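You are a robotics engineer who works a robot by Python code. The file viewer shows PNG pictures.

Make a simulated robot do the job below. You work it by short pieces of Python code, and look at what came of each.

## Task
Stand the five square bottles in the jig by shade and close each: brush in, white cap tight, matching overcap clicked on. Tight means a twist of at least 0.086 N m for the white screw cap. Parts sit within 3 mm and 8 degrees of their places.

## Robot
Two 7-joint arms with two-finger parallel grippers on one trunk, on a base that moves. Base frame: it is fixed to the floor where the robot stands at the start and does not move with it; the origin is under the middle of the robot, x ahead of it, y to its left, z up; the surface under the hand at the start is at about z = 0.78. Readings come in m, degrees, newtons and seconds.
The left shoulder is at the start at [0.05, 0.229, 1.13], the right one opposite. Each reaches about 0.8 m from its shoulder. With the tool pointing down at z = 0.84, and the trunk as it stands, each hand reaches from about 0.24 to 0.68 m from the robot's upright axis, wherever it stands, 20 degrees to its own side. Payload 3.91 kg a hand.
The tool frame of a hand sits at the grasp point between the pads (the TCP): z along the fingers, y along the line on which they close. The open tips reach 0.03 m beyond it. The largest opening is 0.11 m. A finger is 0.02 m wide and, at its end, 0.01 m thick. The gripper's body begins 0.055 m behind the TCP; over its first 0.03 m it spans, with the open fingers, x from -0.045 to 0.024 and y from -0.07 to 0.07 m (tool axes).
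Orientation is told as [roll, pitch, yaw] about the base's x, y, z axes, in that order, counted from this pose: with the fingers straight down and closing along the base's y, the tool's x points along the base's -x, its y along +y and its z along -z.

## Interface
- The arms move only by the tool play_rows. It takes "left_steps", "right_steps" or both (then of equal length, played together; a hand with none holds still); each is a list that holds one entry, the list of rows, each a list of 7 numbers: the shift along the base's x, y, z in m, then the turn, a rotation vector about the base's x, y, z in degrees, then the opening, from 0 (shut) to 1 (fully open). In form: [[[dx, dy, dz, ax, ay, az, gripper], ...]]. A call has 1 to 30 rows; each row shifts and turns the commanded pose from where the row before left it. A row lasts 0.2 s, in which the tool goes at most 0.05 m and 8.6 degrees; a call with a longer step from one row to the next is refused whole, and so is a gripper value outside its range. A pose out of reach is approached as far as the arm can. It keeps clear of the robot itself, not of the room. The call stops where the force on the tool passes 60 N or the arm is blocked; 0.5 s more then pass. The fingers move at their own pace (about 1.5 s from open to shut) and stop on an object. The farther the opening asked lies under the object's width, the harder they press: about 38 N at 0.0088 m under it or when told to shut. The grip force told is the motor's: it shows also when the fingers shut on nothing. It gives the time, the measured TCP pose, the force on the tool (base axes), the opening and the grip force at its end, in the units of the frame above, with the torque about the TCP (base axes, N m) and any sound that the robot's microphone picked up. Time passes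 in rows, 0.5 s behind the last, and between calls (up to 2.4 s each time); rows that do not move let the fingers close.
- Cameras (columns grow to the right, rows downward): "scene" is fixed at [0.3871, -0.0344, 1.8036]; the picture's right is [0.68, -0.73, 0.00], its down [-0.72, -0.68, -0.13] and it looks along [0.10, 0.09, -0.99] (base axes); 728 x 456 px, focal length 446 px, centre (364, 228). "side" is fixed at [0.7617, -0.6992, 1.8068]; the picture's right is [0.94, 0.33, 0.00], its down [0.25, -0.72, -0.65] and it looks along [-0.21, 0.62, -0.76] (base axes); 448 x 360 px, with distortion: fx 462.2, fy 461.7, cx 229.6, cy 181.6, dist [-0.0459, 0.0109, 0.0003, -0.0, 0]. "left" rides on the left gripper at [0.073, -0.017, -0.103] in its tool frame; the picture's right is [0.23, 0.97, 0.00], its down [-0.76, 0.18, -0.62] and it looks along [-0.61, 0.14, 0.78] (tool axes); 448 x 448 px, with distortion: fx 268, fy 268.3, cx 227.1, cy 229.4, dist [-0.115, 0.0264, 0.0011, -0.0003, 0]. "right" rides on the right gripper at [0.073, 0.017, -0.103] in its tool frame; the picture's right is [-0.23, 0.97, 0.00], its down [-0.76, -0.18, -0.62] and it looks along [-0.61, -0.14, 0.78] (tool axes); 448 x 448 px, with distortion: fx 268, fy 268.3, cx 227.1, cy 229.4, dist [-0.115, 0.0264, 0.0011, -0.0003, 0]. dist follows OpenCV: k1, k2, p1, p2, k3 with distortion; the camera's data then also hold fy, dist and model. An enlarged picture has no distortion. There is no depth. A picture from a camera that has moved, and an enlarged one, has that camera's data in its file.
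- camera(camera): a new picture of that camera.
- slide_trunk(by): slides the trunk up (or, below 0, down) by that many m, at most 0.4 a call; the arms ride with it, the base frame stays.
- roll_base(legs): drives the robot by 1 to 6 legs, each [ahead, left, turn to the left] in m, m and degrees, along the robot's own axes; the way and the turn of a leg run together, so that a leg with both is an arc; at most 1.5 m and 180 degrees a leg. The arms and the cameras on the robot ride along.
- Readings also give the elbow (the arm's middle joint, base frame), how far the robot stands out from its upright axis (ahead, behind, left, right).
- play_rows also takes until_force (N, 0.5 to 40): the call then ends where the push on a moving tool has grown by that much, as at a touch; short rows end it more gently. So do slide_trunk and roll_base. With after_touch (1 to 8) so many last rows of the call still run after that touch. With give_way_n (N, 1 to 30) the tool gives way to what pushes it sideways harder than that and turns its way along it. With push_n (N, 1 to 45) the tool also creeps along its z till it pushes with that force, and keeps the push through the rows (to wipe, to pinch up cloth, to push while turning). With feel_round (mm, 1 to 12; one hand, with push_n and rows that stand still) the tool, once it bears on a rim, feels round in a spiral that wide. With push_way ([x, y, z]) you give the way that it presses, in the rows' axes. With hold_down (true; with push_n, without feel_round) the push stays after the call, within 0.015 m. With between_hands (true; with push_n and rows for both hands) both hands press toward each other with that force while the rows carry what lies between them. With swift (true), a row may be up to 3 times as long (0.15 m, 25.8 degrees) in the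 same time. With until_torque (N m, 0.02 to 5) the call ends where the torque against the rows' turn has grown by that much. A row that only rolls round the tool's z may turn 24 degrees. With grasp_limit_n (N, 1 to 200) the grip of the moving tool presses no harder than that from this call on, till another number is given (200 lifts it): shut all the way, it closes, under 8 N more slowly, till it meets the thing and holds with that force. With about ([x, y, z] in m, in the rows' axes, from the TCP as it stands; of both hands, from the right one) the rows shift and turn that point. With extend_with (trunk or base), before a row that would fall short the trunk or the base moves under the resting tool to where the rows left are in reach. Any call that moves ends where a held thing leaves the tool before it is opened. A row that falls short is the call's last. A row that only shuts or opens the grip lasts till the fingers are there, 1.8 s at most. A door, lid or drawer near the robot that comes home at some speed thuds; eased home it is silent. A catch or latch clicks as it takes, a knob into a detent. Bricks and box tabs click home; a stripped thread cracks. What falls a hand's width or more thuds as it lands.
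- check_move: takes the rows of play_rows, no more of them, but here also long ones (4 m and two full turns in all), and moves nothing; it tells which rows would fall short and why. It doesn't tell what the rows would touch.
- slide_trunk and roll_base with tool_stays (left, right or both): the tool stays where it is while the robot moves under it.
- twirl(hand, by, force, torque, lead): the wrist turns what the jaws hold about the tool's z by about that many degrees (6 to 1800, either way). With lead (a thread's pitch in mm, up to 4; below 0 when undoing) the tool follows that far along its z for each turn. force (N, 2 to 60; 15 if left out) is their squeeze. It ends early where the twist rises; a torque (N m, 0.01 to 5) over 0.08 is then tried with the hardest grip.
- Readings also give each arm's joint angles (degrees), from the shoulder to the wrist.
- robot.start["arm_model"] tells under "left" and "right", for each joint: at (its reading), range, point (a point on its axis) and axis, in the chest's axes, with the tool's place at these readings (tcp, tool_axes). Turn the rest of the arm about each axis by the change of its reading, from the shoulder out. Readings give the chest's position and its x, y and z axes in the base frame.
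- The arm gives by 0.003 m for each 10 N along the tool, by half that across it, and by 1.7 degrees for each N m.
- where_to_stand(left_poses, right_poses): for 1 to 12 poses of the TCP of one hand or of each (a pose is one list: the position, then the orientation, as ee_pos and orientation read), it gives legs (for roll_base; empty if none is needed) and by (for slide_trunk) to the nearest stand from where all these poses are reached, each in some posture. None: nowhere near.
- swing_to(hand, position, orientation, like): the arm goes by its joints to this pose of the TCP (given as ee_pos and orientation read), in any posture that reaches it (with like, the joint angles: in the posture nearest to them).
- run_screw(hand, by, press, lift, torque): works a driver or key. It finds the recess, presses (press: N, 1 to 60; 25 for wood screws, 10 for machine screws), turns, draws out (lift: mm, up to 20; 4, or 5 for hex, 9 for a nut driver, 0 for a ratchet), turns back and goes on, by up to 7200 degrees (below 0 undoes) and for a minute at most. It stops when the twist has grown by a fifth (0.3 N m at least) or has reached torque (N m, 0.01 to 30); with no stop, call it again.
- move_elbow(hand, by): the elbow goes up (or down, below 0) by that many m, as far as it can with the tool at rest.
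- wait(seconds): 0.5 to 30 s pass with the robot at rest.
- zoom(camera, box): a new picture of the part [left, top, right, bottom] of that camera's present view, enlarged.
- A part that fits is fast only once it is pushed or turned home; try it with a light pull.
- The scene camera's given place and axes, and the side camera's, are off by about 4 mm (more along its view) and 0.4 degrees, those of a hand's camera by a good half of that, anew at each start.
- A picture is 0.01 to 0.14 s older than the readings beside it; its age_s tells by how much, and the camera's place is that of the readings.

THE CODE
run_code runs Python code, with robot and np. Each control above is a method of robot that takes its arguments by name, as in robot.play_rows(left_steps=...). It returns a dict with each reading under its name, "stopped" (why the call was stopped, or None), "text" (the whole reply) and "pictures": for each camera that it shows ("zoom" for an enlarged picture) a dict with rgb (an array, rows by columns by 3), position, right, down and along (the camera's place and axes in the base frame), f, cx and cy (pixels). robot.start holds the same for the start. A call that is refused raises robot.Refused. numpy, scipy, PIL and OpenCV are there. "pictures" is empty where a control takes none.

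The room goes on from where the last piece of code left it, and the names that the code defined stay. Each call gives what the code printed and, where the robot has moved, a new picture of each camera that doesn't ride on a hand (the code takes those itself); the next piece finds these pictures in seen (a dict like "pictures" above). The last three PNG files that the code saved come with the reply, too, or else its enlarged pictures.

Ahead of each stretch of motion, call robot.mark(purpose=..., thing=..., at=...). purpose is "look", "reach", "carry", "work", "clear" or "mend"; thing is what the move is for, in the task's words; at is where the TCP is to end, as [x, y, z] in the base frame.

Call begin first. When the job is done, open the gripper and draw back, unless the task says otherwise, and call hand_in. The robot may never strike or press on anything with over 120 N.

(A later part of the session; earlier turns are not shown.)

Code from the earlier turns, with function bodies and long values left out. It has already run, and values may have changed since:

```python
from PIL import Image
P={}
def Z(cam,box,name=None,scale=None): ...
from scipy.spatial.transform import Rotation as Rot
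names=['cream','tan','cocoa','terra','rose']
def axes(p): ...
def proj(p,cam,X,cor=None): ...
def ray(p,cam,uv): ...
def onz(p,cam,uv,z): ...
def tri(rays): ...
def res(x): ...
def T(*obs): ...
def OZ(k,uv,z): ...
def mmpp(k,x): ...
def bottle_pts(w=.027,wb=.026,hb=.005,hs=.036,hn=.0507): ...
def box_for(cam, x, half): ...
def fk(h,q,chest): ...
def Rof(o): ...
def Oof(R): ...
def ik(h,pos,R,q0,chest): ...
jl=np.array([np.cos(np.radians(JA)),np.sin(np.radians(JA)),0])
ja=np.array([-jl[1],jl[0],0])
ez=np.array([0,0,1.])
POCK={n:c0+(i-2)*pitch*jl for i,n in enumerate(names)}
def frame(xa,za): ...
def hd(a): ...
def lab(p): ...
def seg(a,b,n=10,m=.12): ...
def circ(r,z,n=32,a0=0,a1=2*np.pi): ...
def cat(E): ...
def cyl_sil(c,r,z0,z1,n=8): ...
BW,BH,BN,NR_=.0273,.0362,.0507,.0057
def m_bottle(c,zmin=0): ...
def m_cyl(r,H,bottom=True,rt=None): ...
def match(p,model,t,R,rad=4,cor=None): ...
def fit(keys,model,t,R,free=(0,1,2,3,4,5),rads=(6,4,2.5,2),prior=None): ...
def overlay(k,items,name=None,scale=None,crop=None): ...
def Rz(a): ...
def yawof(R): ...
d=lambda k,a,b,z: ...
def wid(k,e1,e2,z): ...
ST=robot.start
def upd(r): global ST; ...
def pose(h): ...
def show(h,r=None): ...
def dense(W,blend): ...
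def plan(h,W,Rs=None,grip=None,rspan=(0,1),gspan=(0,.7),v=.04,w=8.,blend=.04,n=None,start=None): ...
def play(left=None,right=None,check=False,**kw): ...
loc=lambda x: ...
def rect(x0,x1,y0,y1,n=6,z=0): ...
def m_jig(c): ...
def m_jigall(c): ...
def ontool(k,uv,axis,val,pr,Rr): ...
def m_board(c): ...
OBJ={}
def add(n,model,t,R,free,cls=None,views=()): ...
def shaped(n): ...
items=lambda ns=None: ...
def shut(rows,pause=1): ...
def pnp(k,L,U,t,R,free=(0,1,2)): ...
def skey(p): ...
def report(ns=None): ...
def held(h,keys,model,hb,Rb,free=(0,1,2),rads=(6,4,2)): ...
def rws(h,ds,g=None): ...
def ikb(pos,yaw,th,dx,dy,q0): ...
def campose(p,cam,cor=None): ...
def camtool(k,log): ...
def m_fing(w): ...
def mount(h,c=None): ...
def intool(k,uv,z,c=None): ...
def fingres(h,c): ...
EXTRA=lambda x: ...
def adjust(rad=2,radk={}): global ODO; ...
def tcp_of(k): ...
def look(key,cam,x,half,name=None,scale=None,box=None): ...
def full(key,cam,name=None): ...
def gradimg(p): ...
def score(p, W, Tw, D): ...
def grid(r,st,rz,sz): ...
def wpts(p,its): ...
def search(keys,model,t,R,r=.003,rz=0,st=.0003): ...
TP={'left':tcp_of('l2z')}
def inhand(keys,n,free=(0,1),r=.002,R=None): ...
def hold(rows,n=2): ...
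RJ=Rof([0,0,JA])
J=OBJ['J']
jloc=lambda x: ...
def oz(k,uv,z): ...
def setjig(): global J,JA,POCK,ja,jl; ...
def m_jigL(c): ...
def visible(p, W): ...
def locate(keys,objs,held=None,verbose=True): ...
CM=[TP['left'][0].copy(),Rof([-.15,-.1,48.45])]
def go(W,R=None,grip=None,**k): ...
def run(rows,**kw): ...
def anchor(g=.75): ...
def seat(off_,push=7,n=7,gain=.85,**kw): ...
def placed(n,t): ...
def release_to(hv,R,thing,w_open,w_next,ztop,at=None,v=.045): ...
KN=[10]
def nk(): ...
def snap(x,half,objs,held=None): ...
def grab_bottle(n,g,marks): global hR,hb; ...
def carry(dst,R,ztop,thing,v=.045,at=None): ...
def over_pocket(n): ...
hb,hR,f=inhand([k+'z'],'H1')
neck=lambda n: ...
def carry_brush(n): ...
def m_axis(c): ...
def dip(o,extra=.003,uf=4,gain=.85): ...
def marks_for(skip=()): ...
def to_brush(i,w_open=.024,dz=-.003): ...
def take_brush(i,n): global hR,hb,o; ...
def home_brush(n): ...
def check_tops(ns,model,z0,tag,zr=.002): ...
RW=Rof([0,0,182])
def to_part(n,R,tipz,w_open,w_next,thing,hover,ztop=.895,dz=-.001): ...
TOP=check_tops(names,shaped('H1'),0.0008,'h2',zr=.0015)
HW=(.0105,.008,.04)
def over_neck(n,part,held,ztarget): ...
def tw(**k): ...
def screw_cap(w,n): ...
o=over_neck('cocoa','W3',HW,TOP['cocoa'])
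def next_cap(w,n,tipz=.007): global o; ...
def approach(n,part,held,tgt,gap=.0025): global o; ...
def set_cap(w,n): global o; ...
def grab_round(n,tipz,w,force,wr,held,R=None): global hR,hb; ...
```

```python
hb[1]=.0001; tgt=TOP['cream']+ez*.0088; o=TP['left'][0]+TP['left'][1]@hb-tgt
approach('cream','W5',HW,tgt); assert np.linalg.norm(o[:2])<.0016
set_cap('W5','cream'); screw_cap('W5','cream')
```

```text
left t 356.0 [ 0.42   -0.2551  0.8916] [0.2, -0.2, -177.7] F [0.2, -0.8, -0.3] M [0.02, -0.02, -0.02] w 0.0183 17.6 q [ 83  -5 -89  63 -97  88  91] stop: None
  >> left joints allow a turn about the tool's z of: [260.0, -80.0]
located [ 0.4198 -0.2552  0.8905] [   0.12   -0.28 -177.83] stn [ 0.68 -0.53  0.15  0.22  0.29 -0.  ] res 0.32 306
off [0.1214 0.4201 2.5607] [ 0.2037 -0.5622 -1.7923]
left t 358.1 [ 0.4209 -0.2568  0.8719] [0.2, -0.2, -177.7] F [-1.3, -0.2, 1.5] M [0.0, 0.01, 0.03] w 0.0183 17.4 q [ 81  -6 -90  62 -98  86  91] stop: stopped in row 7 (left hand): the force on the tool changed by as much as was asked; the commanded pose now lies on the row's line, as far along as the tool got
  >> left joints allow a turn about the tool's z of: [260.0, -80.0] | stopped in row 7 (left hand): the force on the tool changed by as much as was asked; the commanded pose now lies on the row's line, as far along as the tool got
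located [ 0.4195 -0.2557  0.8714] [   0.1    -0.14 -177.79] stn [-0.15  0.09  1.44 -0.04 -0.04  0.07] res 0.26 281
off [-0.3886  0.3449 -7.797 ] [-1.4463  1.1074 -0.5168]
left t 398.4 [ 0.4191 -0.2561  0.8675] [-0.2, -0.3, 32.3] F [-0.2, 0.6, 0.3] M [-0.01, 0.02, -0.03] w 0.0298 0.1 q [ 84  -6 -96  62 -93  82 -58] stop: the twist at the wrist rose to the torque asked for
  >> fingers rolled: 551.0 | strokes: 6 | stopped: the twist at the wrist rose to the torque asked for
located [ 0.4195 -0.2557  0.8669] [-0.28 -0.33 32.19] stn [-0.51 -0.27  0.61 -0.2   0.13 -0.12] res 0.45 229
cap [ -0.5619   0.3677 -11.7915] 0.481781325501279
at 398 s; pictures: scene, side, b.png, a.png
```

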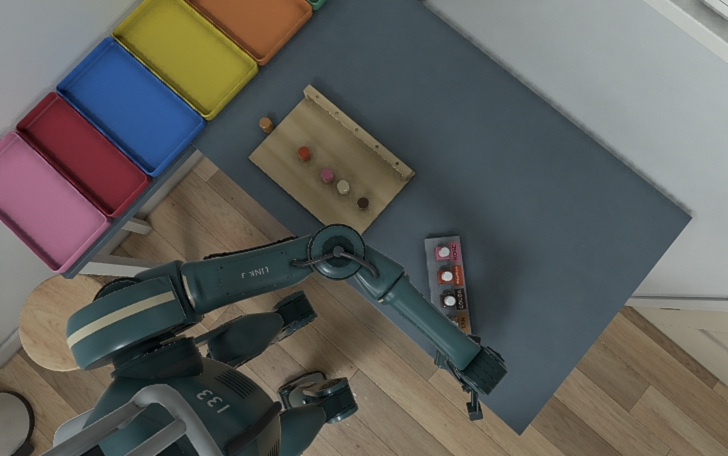

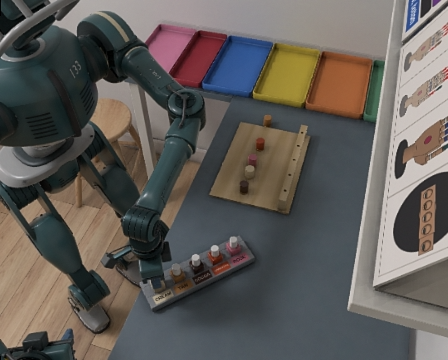

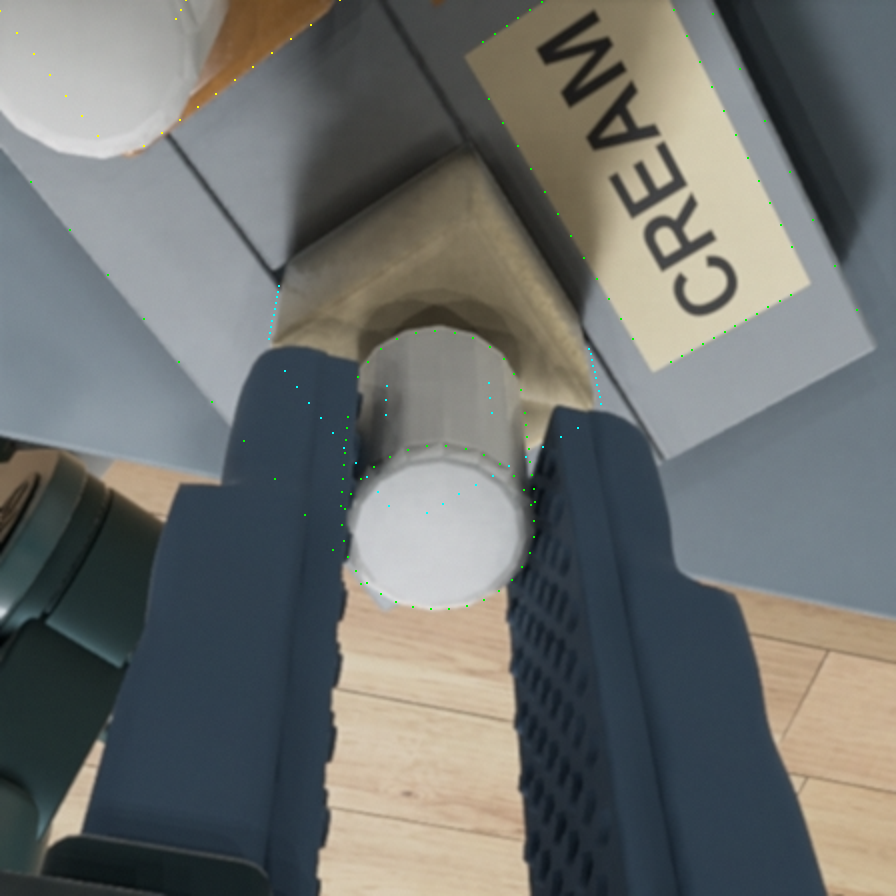

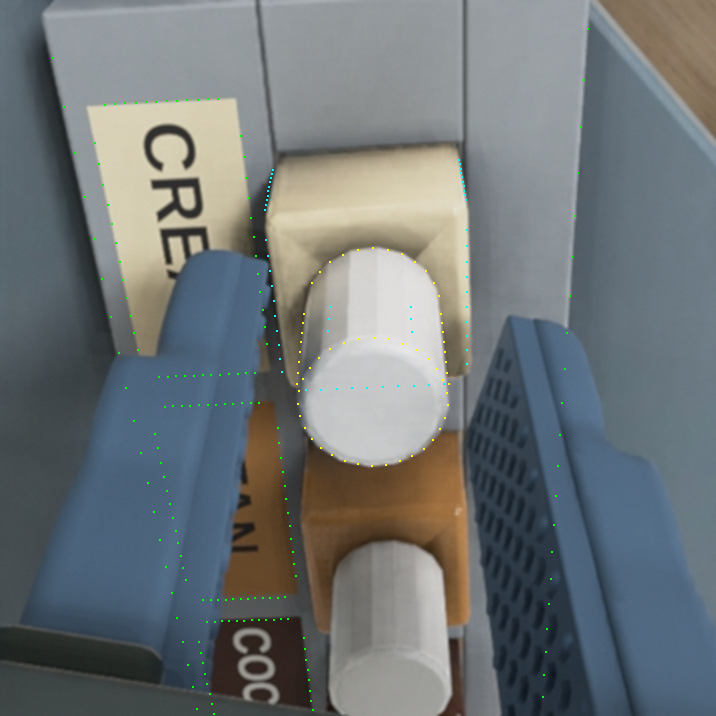

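```python
CM[1]=pose('left')[1]
k=to_part('Ococoa',RJ,.012,.030,.042,'cocoa overcap',.034,ztop=.905,dz=0)
overlay(k,items(marks_for()),'b.png',scale=1.6)
CAP=check_tops(names,shaped('W1'),-.0105,'w',zr=.002)
look('s19','side',POCK['cocoa']+ez*.03,.115,'a.png');
```

```text
left t 401.4 [0.521  0.1027 0.8643] [0.0, 0.2, 48.2] F [-0.1, 0.3, -0.4] M [-0.02, -0.01, 0.01] w 0.0419 0.0 q [ 85  58 -97 103 -95  79 -65] stop: None
  >> left joints allow a turn about the tool's z of: [100.0, -230.0]
located [0.5202 0.1046 0.8646] [-0.1   0.2  48.04] stn [ 0.68  0.94 -0.02 -0.24  0.06  0.13] res 0.27 209
true-cmd [ 1.84 -0.49  0.79]
Ococoa at [-0.004   0.0062  0.    ] 0.24
cream [ -0.1936   0.5986 -11.2944] 0.34
tan [ -0.0577   0.1758 -11.1011] 0.26
cocoa [  0.5945  -0.3456 -11.3111] 0.29
terra [  0.5834   0.0621 -11.4737] 0.37
rose [  0.2692   0.3111 -11.3027] 0.3
at 401 s; pictures: scene, side, b.png, a.png
```

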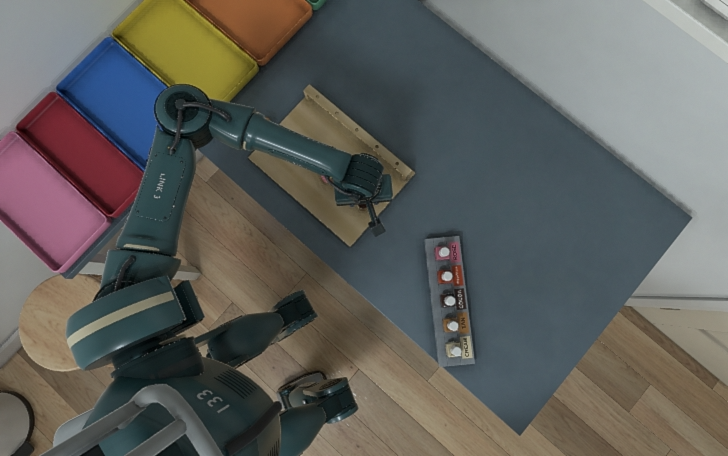

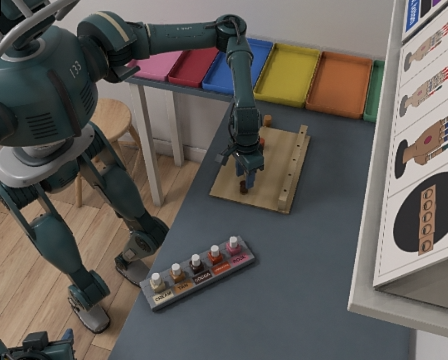

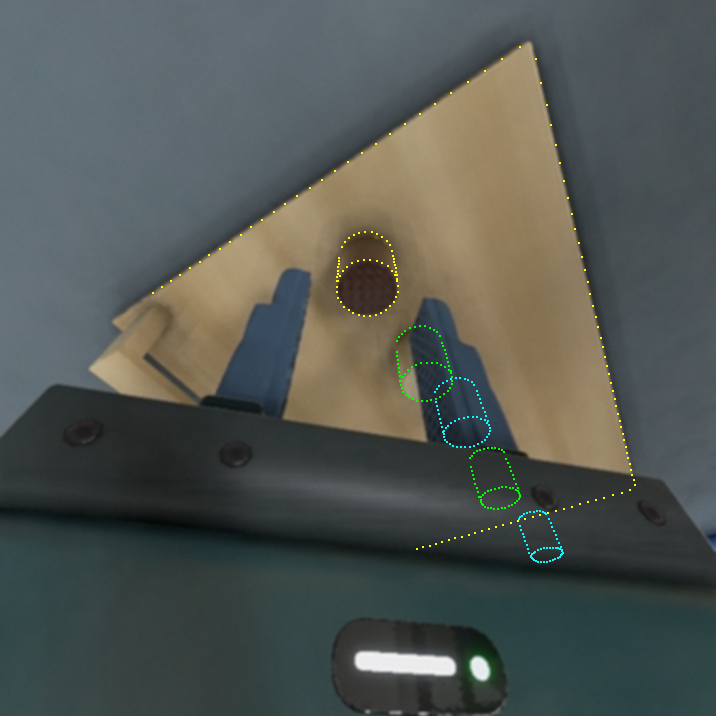

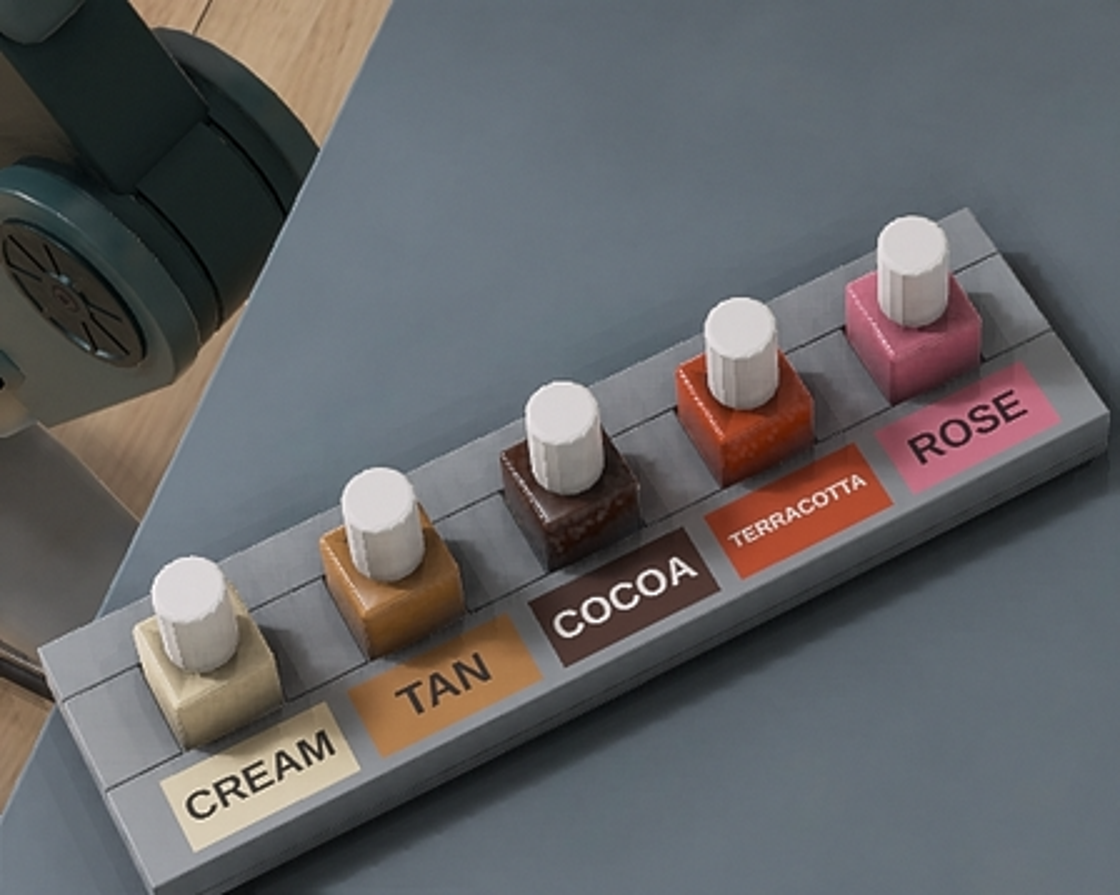

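```python
HO=(.014,.008,.045)
for n in names: OBJ['B'+n]['t'][:2]=CAP[n][:2]
def take_over(n):
    global o
    grab_round('O'+n,.012,.038,30,(.023,.028),HO)
    tgt=CAP[n]+ez*.0253; dst=tgt+ez*.009-RJ@hb
    carry(dst,RJ,.93,n+' overcap',at=dst-ez*.035)
    o=over_neck(n,'O'+n,HO,tgt)
    approach(n,'O'+n,HO,tgt)
take_over('cocoa')
```

```text
left t 402.6 [0.5167 0.1037 0.8297] [0.0, 0.1, 48.2] F [0.5, 0.1, 0.6] M [0.01, 0.02, 0.0] w 0.039 0.0 q [ 81  57 -99 102 -98  75 -64] stop: None
  >> left joints allow a turn about the tool's z of: [100.0, -230.0]
located [0.5162 0.104  0.8297] [-0.11  0.07 48.08] stn [ 0.61 -0.01 -0.26  0.08 -0.08  0.14] res 0.3 187
to centre [2.1469 1.099  0.    ]
left t 403.7 [0.518  0.1043 0.831 ] [0.0, 0.2, 48.2] F [1.1, -0.7, 0.0] M [-0.03, 0.04, -0.01] w 0.0248 28.7 q [ 81  57 -99 102 -98  75 -65] stop: None
  >> left joints allow a turn about the tool's z of: [100.0, -240.0]
located [0.5185 0.1057 0.8308] [-0.1   0.17 47.97] stn [ 0.55  0.35  0.02 -0.05  0.14 -0.03] res 0.13 60
moved [0.1397 1.0761 0.    ] in tool [-0.4867  0.39   43.0325] 0.0 0.71
left t 406.3 [ 0.4869 -0.178   0.9017] [-0.1, 0.2, 48.2] F [-0.2, -0.4, 0.3] M [0.03, 0.01, 0.01] w 0.0248 28.4 q [ 87  10 -93  71 -91  86 -49] stop: None
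  >> left joints allow a turn about the tool's z of: [120.0, -220.0]
located [ 0.486  -0.1769  0.9021] [-0.19  0.14 48.11] stn [ 1.2  -0.27  0.06  0.    0.24  0.03] res 0.42 381
off [-0.5695  2.5472  7.7865] [-2.3263  1.4294 -1.2114]
left t 406.9 [ 0.4896 -0.1774  0.899 ] [-0.1, 0.2, 48.2] F [0.4, 0.7, 0.6] M [0.03, 0.0, -0.01] w 0.0248 28.8 q [ 87   9 -94  70 -91  85 -50] stop: None
  >> left joints allow a turn about the tool's z of: [120.0, -220.0]
located [ 0.4894 -0.1775  0.8989] [-0.17  0.14 48.13] stn [-0.11 -0.54 -0.19  0.11 -0.16 -0.03] res 0.43 359
off [ 1.1928 -0.3774  4.6154] [-0.7843  1.8159  0.9039]
at 407 s; pictures: scene, side, a.png, b.png
```

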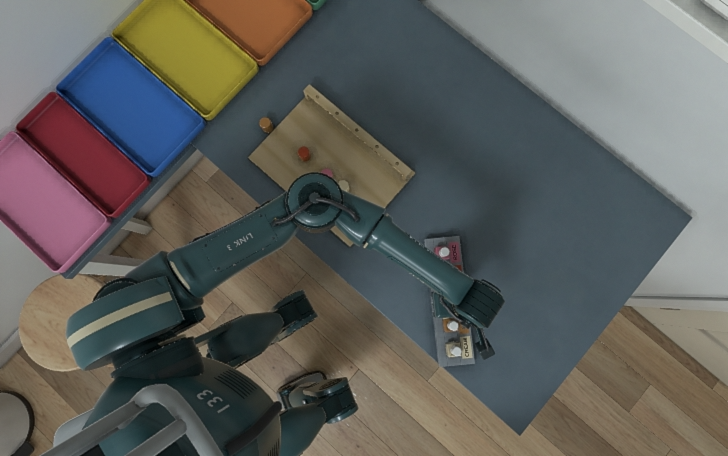

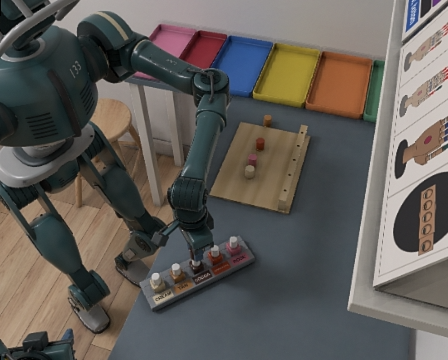

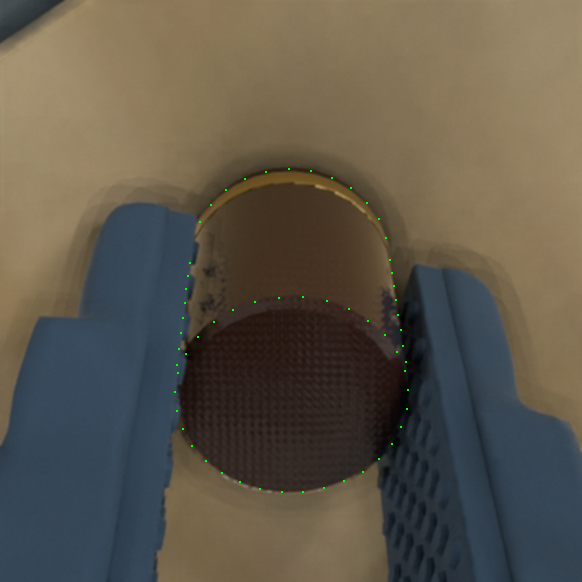

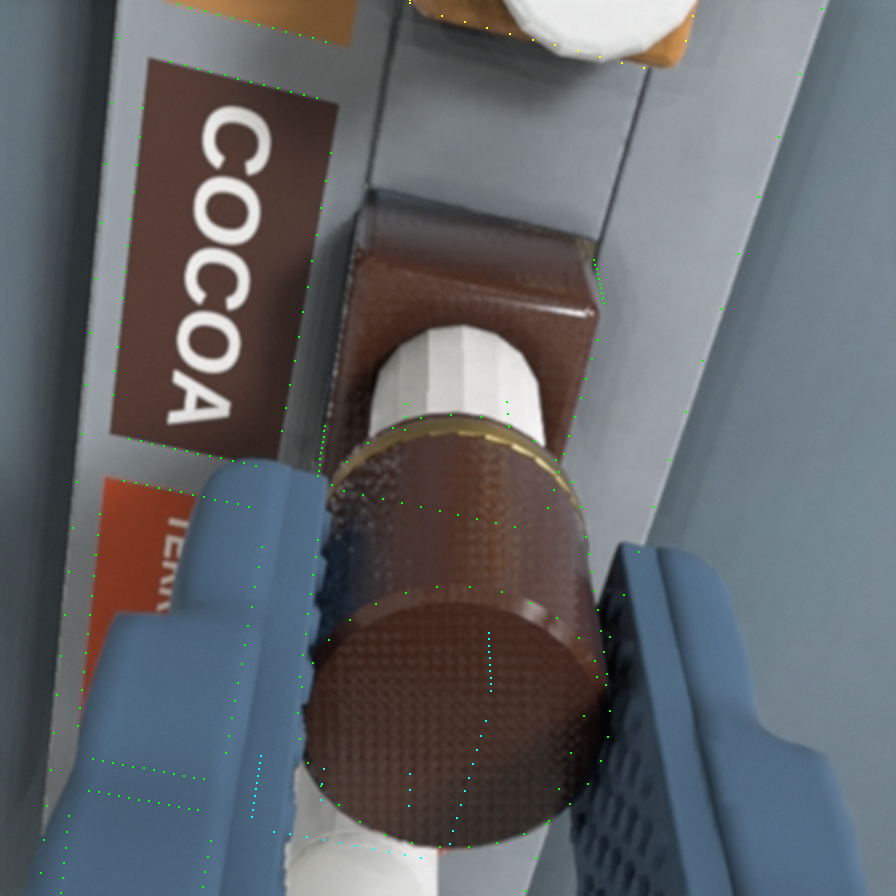

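```python
def slide_on(n):
    global o
    d_=-o*.9; d_[2]=-.001; rest=o[2]+.0253+.004; m=int(np.ceil(rest/.005))
    r=run(rws('left',[d_]+[-ez*rest/m]*m),until_force=5)
    o=over_neck(n,'O'+n,HO,CAP[n])
slide_on('cocoa')
```

```text
left t 408.2 [ 0.489  -0.1784  0.8939] [-0.1, 0.2, 48.1] F [-1.0, 0.0, 1.2] M [0.0, 0.02, 0.0] w 0.0248 28.5 q [ 87   9 -94  70 -92  85 -50] stop: stopped in row 4 (left hand): the force on the tool changed by as much as was asked; the commanded pose now lies on the row's line, as far along as the tool got
  >> left joints allow a turn about the tool's z of: [120.0, -220.0] | stopped in row 4 (left hand): the force on the tool changed by as much as was asked; the commanded pose now lies on the row's line, as far along as the tool got
located [ 0.4884 -0.1787  0.8929] [-0.16  0.16 48.04] stn [-0.29 -0.67  0.46  0.1  -0.17 -0.08] res 0.43 342
off [-0.3417 -0.4135 23.9015] [-0.6045 -0.2753 -0.9841]
at 408 s; pictures: scene, side, b.png
```

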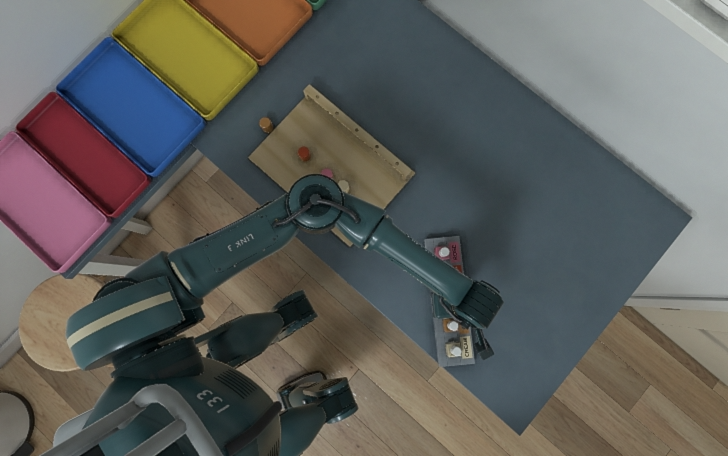

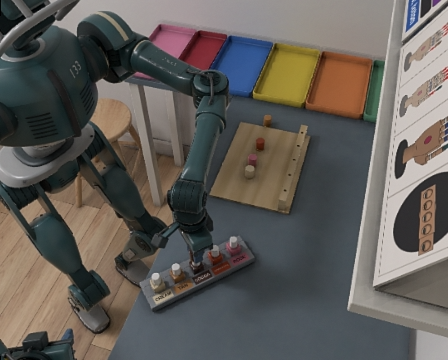

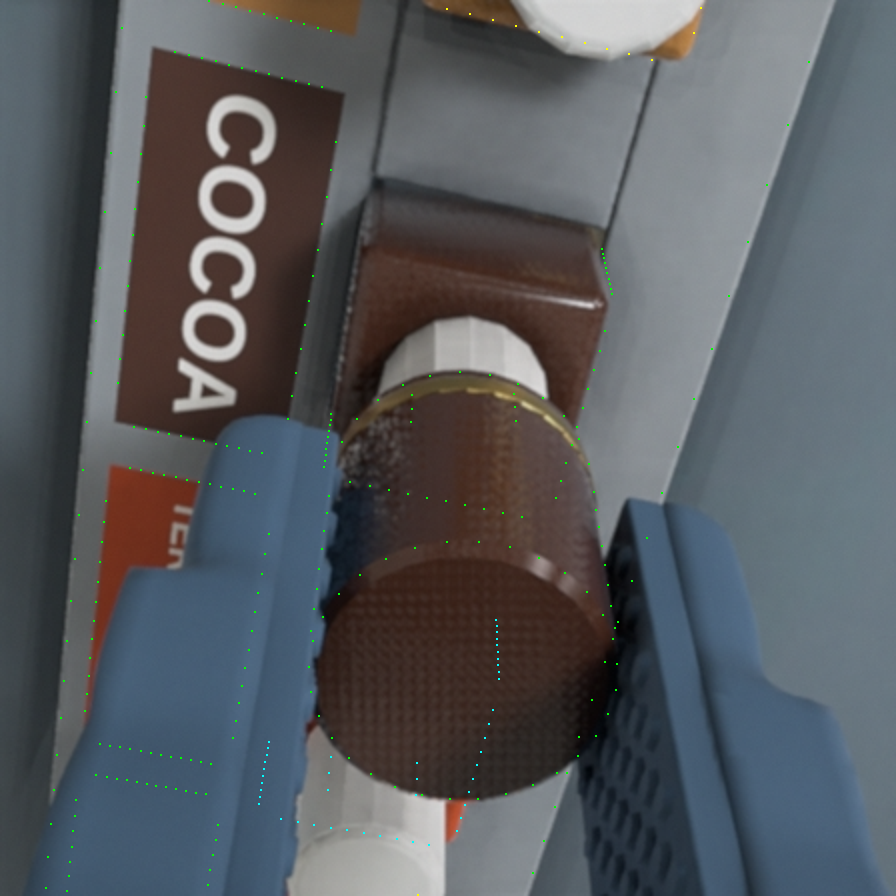

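```python
run(rws('left',[jl*.0003+ja*.0006]+[ez*0]*8),push_n=8)
o=over_neck('cocoa','Ococoa',HO,CAP['cocoa'])
```

```text
left t 410.4 [ 0.488  -0.1779  0.8755] [-0.1, 0.2, 48.2] F [0.2, 1.0, -0.1] M [0.01, 0.02, 0.0] w 0.0248 28.3 q [ 85   9 -95  70 -93  83 -50] stop: None
  >> left joints allow a turn about the tool's z of: [120.0, -220.0]
located [ 0.4886 -0.1777  0.8753] [-0.08  0.08 48.08] stn [-0.44 -0.22 -0.09  0.11 -0.31 -0.07] res 0.53 310
off [0.5781 0.0909 6.2409] [ 0.6301  0.1633 -0.2457]
at 410 s; pictures: scene, side, b.png
```

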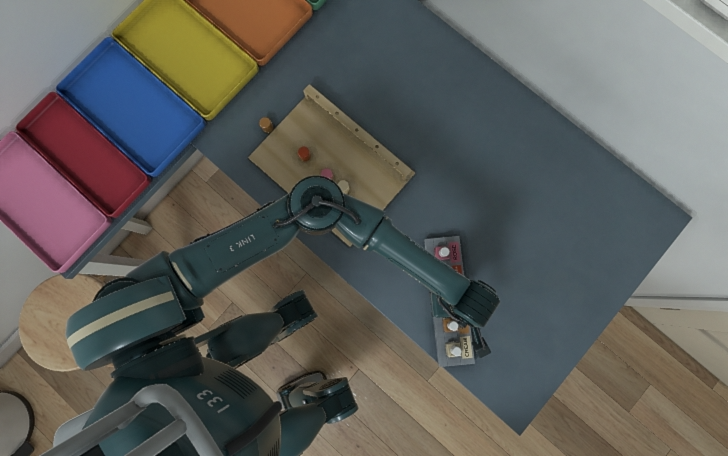

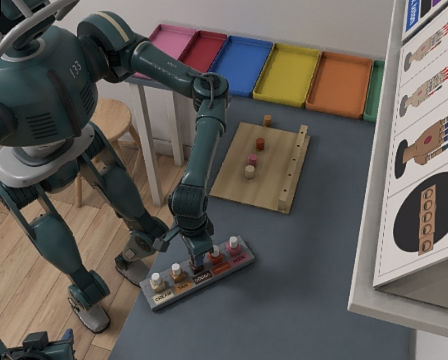

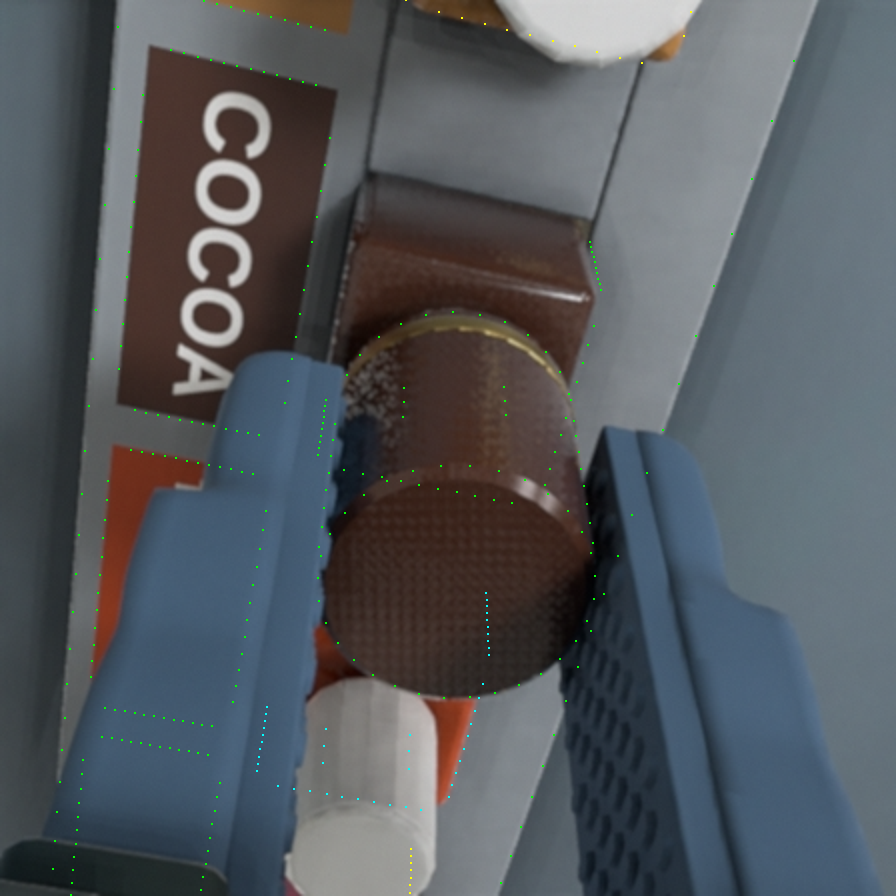

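```python
robot.mark(purpose='work',thing='cocoa overcap',at=(TP['left'][0]-ez*.007).tolist())
r=run(rws('left',[ez*0]*7),push_n=20); print([k for k in r.keys() if not k.startswith(('left','right'))])
o=over_neck('cocoa','Ococoa',HO,CAP['cocoa'])
```

```text
left t 411.9 [ 0.4896 -0.179   0.867 ] [-0.1, 0.1, 48.1] F [-0.4, 3.1, 19.8] M [0.23, 0.13, 0.01] w 0.0248 28.5 q [ 84   8 -95  68 -93  82 -51] stop: None
  >> left joints allow a turn about the tool's z of: [120.0, -220.0] | heard: snap
['stopped', 'text', 'time', 'trunk travel left (down, up)', 'robot x, y, heading', 'stands out', 'chest position', 'chest axes', 'heard', 'pictures']
located [ 0.4885 -0.178   0.8663] [-0.15 -0.   48.07] stn [ 0.82 -0.29  0.45 -0.04  0.18 -0.19] res 0.45 284
off [ 0.4188 -0.0494 -2.7112] [-1.0511  1.0407 -0.698 ]
at 412 s; pictures: scene, side, b.png
```

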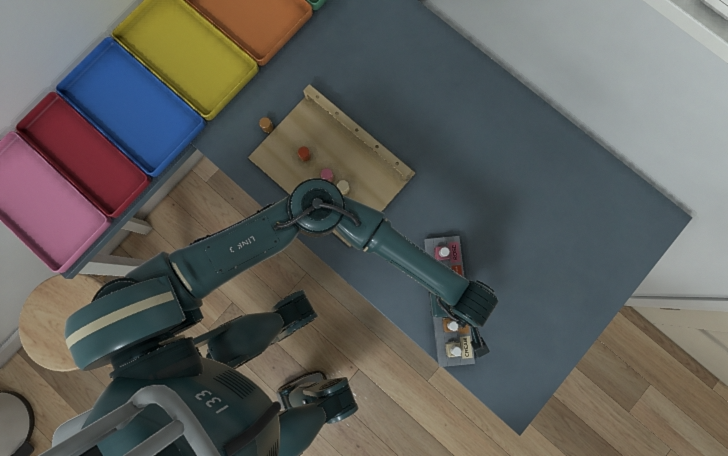

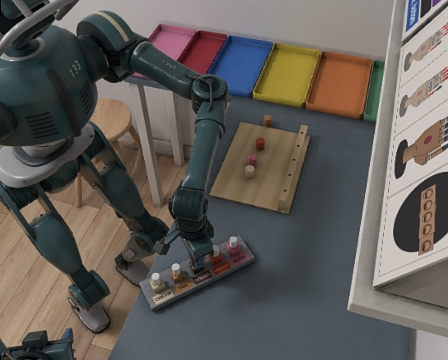

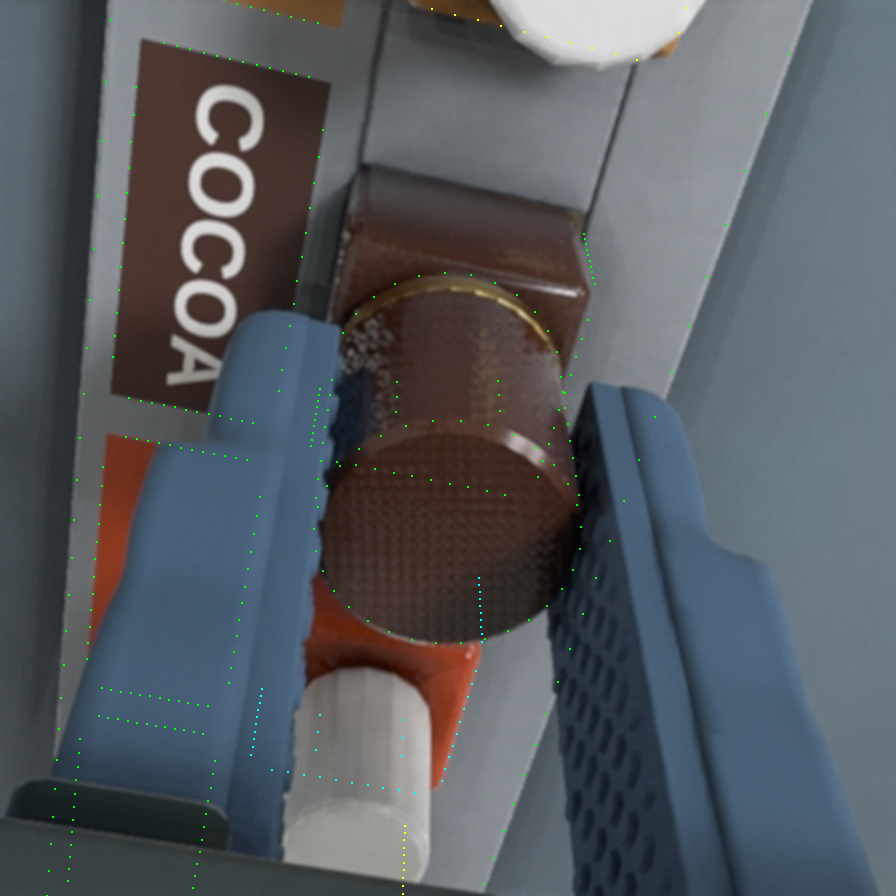

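```python
def pull(n,up=.010):
    z0=TP['left'][0][2]
    run(rws('left',[ez*up*.55,ez*up*.45]))
    k=snap(neck(n)+ez*.005,.045,['JL']+['B'+m for m in names if m!=n],HO); tp,Rp=TP['left']; rise=tp[2]-z0
    ob=OBJ['B'+n]; a=tp+Rp@hb; print('hand rose',round(rise*1000,1))
    def m_front(c): h=BW/2*1.01; return cat([seg([-h,-h,.0345],[-h,h,.0345],12)])
    overlay(k+'z',[(m_front,np.r_[a[:2],ob['t'][2]+rise],J['R']),(m_front,np.r_[a[:2],ob['t'][2]],J['R'])],'a.png',scale=2); return k
k0=f'l{KN[0]}'; k=pull('cocoa')
def pair(k0,k):
    im=Image.new('RGB',(1120,560))
    for i,q in enumerate((k0,k)): im.paste(Image.fromarray(P[q+'z']['rgb']).crop((100,40,324,264)).resize((560,560),Image.BICUBIC),(560*i,0))
    im.save('c.png')
pair(k0,k); look('s20','side',neck('cocoa'),.03,'b.png');
```

```text
left t 412.6 [ 0.4895 -0.1791  0.8671] [-0.1, 0.0, 48.2] F [1.3, 2.2, 3.4] M [0.07, -0.05, -0.02] w 0.0248 28.4 q [ 84   9 -95  69 -93  82 -50] stop: None
  >> left joints allow a turn about the tool's z of: [120.0, -220.0]
located [ 0.4885 -0.1781  0.8664] [-0.09 -0.09 48.1 ] stn [ 0.8  -0.29  0.44 -0.05  0.17 -0.18] res 0.41 268
hand rose 0.1
at 413 s; pictures: scene, side, a.png, c.png, b.png
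```

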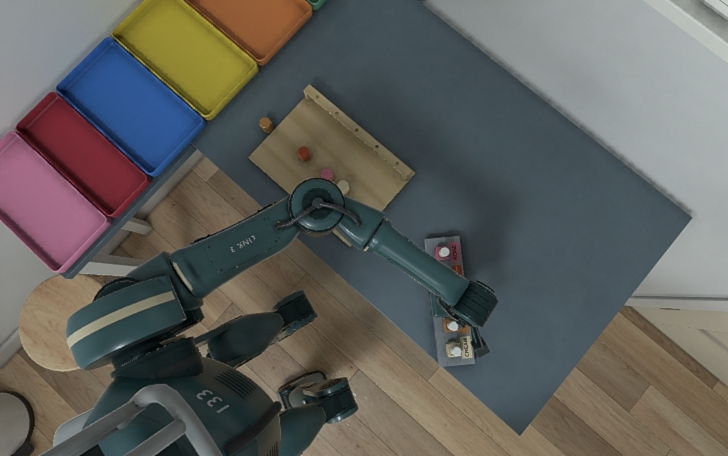

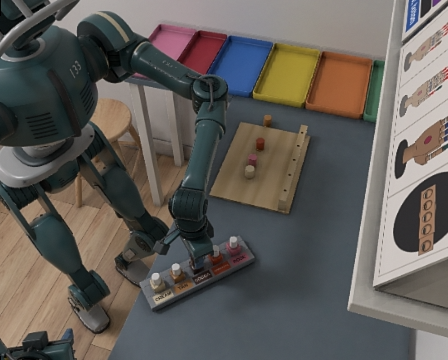

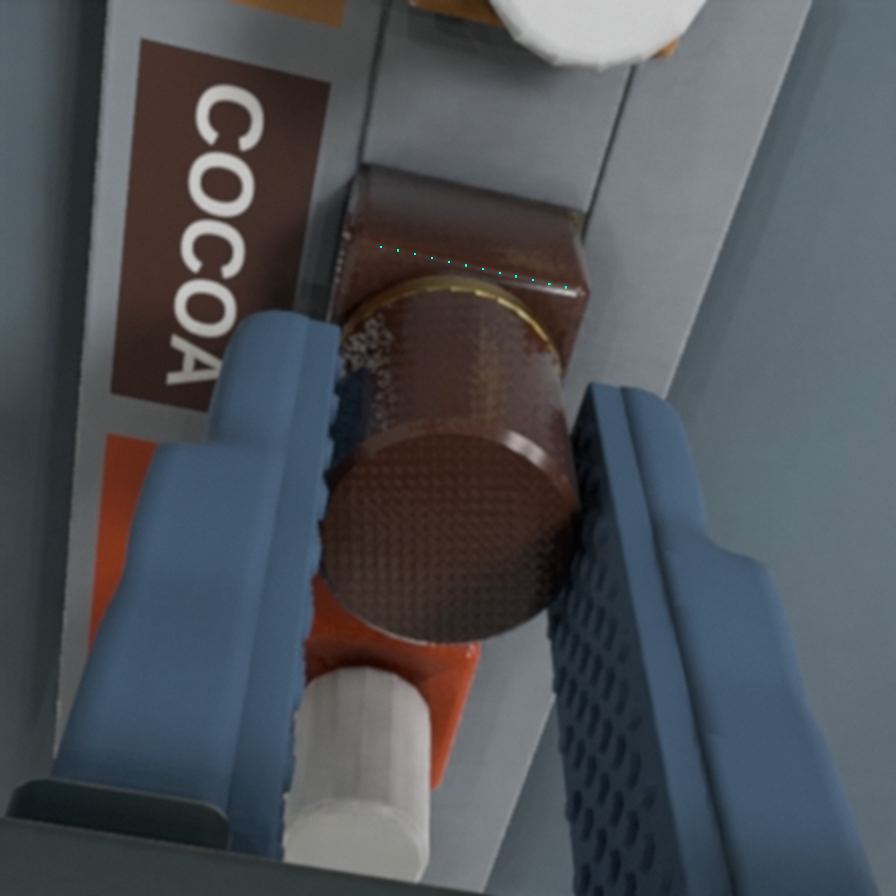

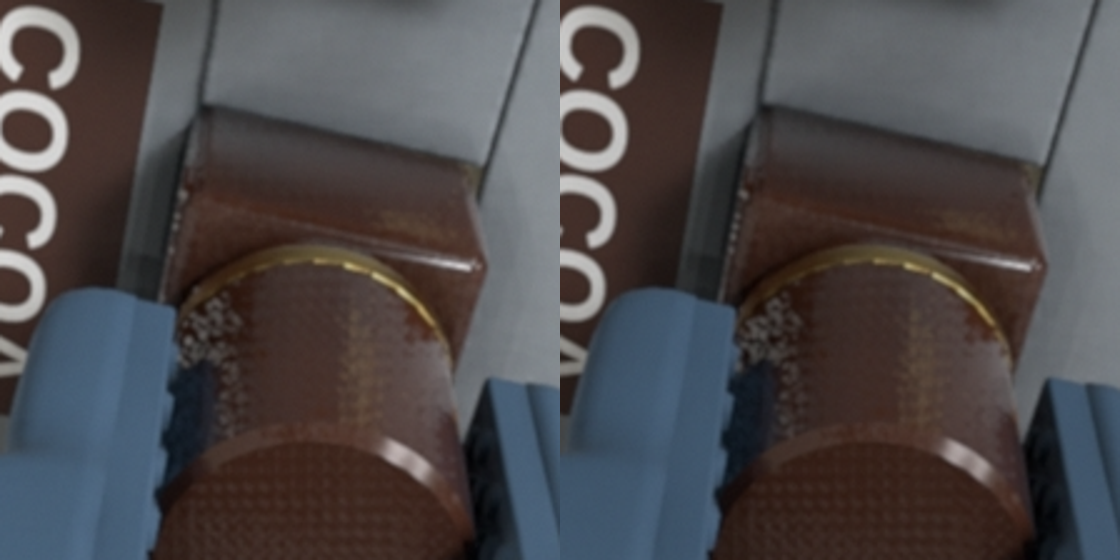

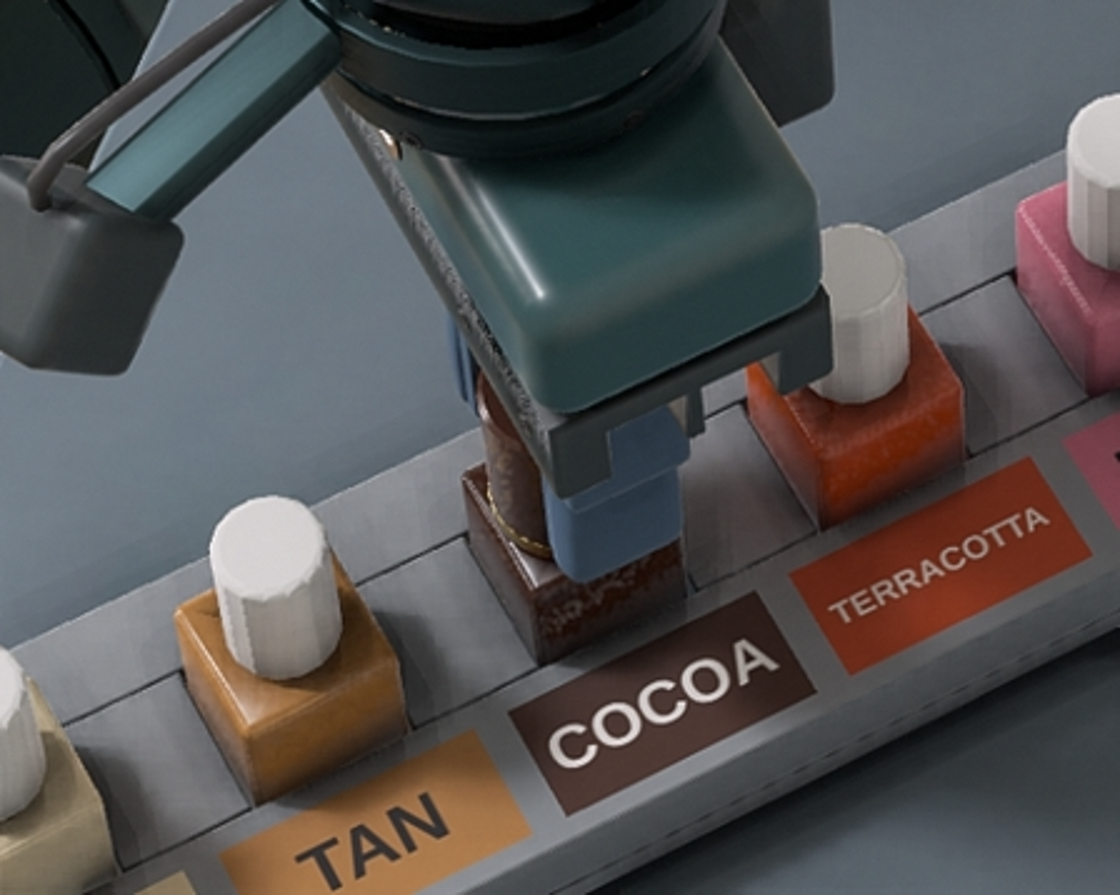

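```python
CM[0]=TP['left'][0].copy()
k0=snap(neck('cocoa')+ez*.005,.045,['JL']+['B'+m for m in names],HO)
print(TP['left'][0])
robot.mark(purpose='work',thing='cocoa overcap (light pull)',at=list(map(float,TP['left'][0]+ez*.004)))
k=pull('cocoa',.006); pair(k0,k)
print(ST['left_wrist_force'],ST['left_gripper_width'])
```

```text
located [ 0.4885 -0.1781  0.8664] [-0.09 -0.09 48.1 ] stn [ 0.8  -0.3   0.46 -0.05  0.14 -0.16] res 0.44 279
[ 0.4885 -0.1781  0.8664]
left t 413.5 [ 0.4885 -0.177   0.8711] [-0.1, 0.0, 48.1] F [0.7, 1.0, -0.8] M [0.07, -0.04, 0.01] w 0.0248 28.6 q [ 85   9 -95  69 -93  83 -50] stop: None
  >> left joints allow a turn about the tool's z of: [120.0, -220.0]
located [ 0.4884 -0.1779  0.871 ] [ 0.02 -0.01 48.07] stn [-0.64 -1.05 -0.07  0.16 -0.14 -0.2 ] res 0.39 276
hand rose 4.6
[0.7, 1.0, -0.8] 0.0248
at 413 s; pictures: scene, side, a.png, c.png
```

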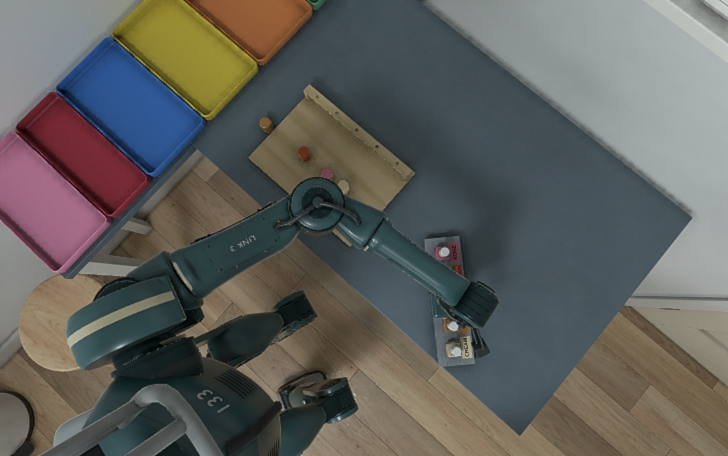

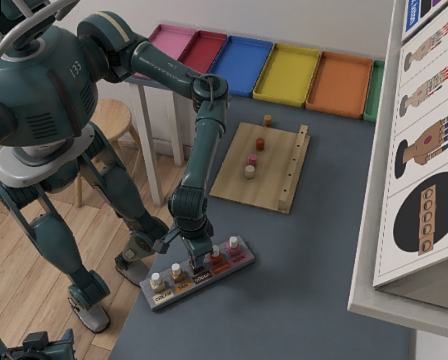

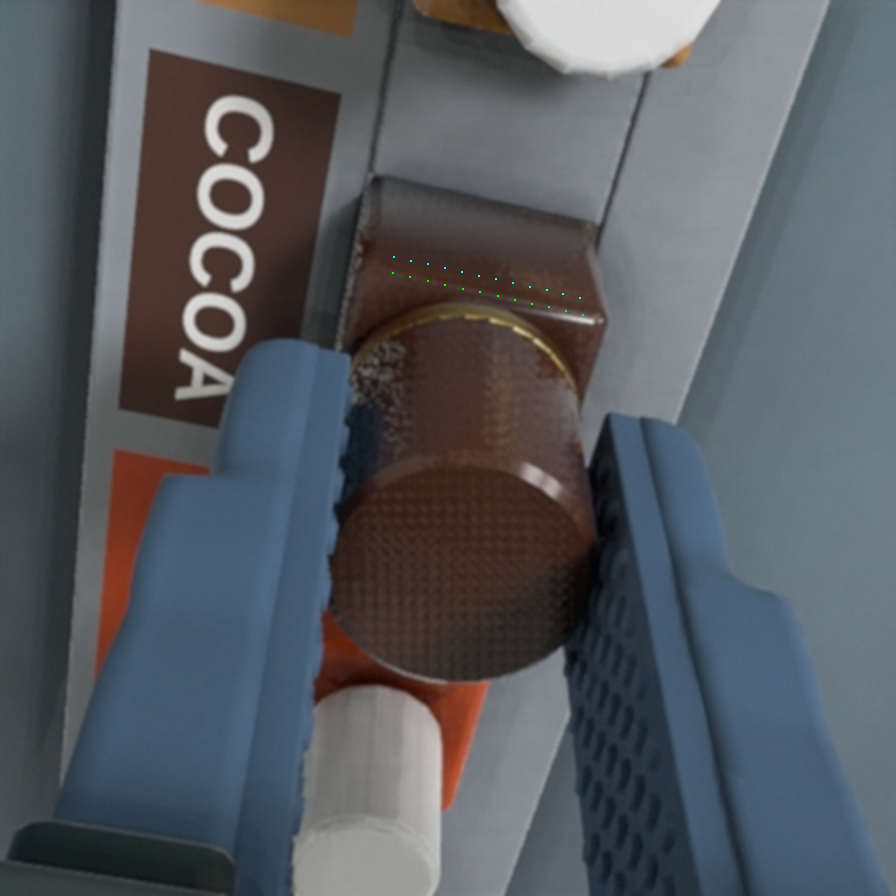

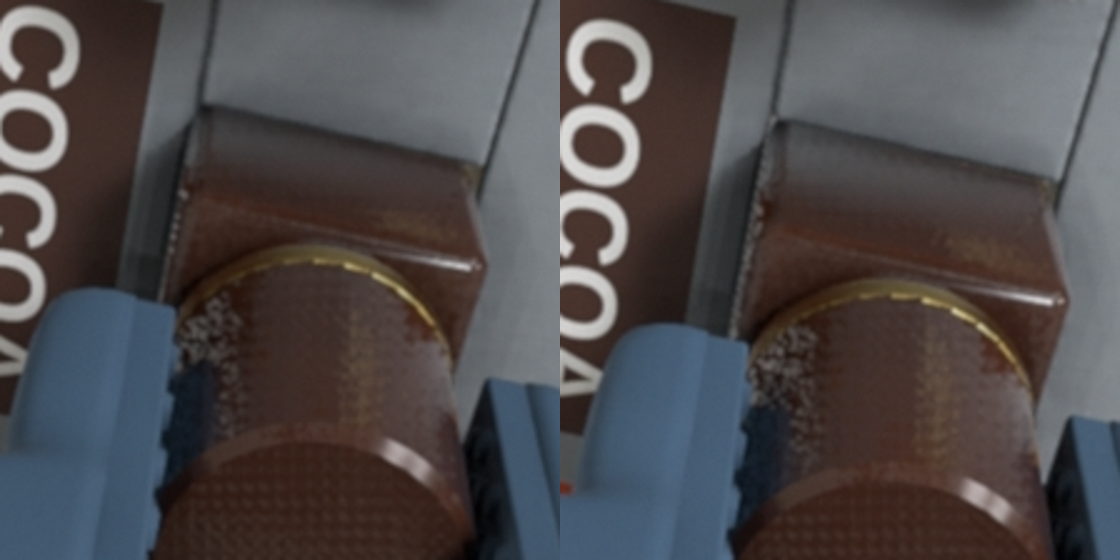

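```python
CM[0]=TP['left'][0].copy()
robot.mark(purpose='carry',thing='cocoa bottle back down',at=list(map(float,TP['left'][0]-ez*.005)))
r=run(rws('left',[-ez*.003,-ez*.0023]),until_force=4)
k=snap(neck('cocoa')+ez*.005,.045,['JL']+['B'+m for m in names],HO)
print(TP['left'][0],ST['left_wrist_force'])
print({n:OBJ[n]['t'] for n in OBJ if n[0]=='O'})
```

```text
left t 414.3 [ 0.4888 -0.178   0.8665] [0.2, -0.1, 48.2] F [0.8, 1.7, 0.0] M [0.21, -0.03, 0.01] w 0.0248 28.0 q [ 84   8 -95  69 -93  82 -50] stop: None
  >> left joints allow a turn about the tool's z of: [120.0, -220.0]
located [ 0.4885 -0.1781  0.8667] [ 0.02 -0.17 48.06] stn [ 0.43  0.08 -0.21 -0.03 -0.04 -0.13] res 0.51 281
[ 0.4885 -0.1781  0.8667] [0.8, 1.7, 0.0]
{'Ocream': array([0.5164, 0.1651, 0.7878]), 'Otan': array([0.5024, 0.4017, 0.7802]), 'Ococoa': array([0.5184, 0.1051, 0.7878]), 'Oterra': array([0.5124, 0.2851, 0.7878]), 'Orose': array([0.5108, 0.2109, 0.7878])}
at 414 s; pictures: scene, side, 609_zoom.png, 611_zoom.png
```

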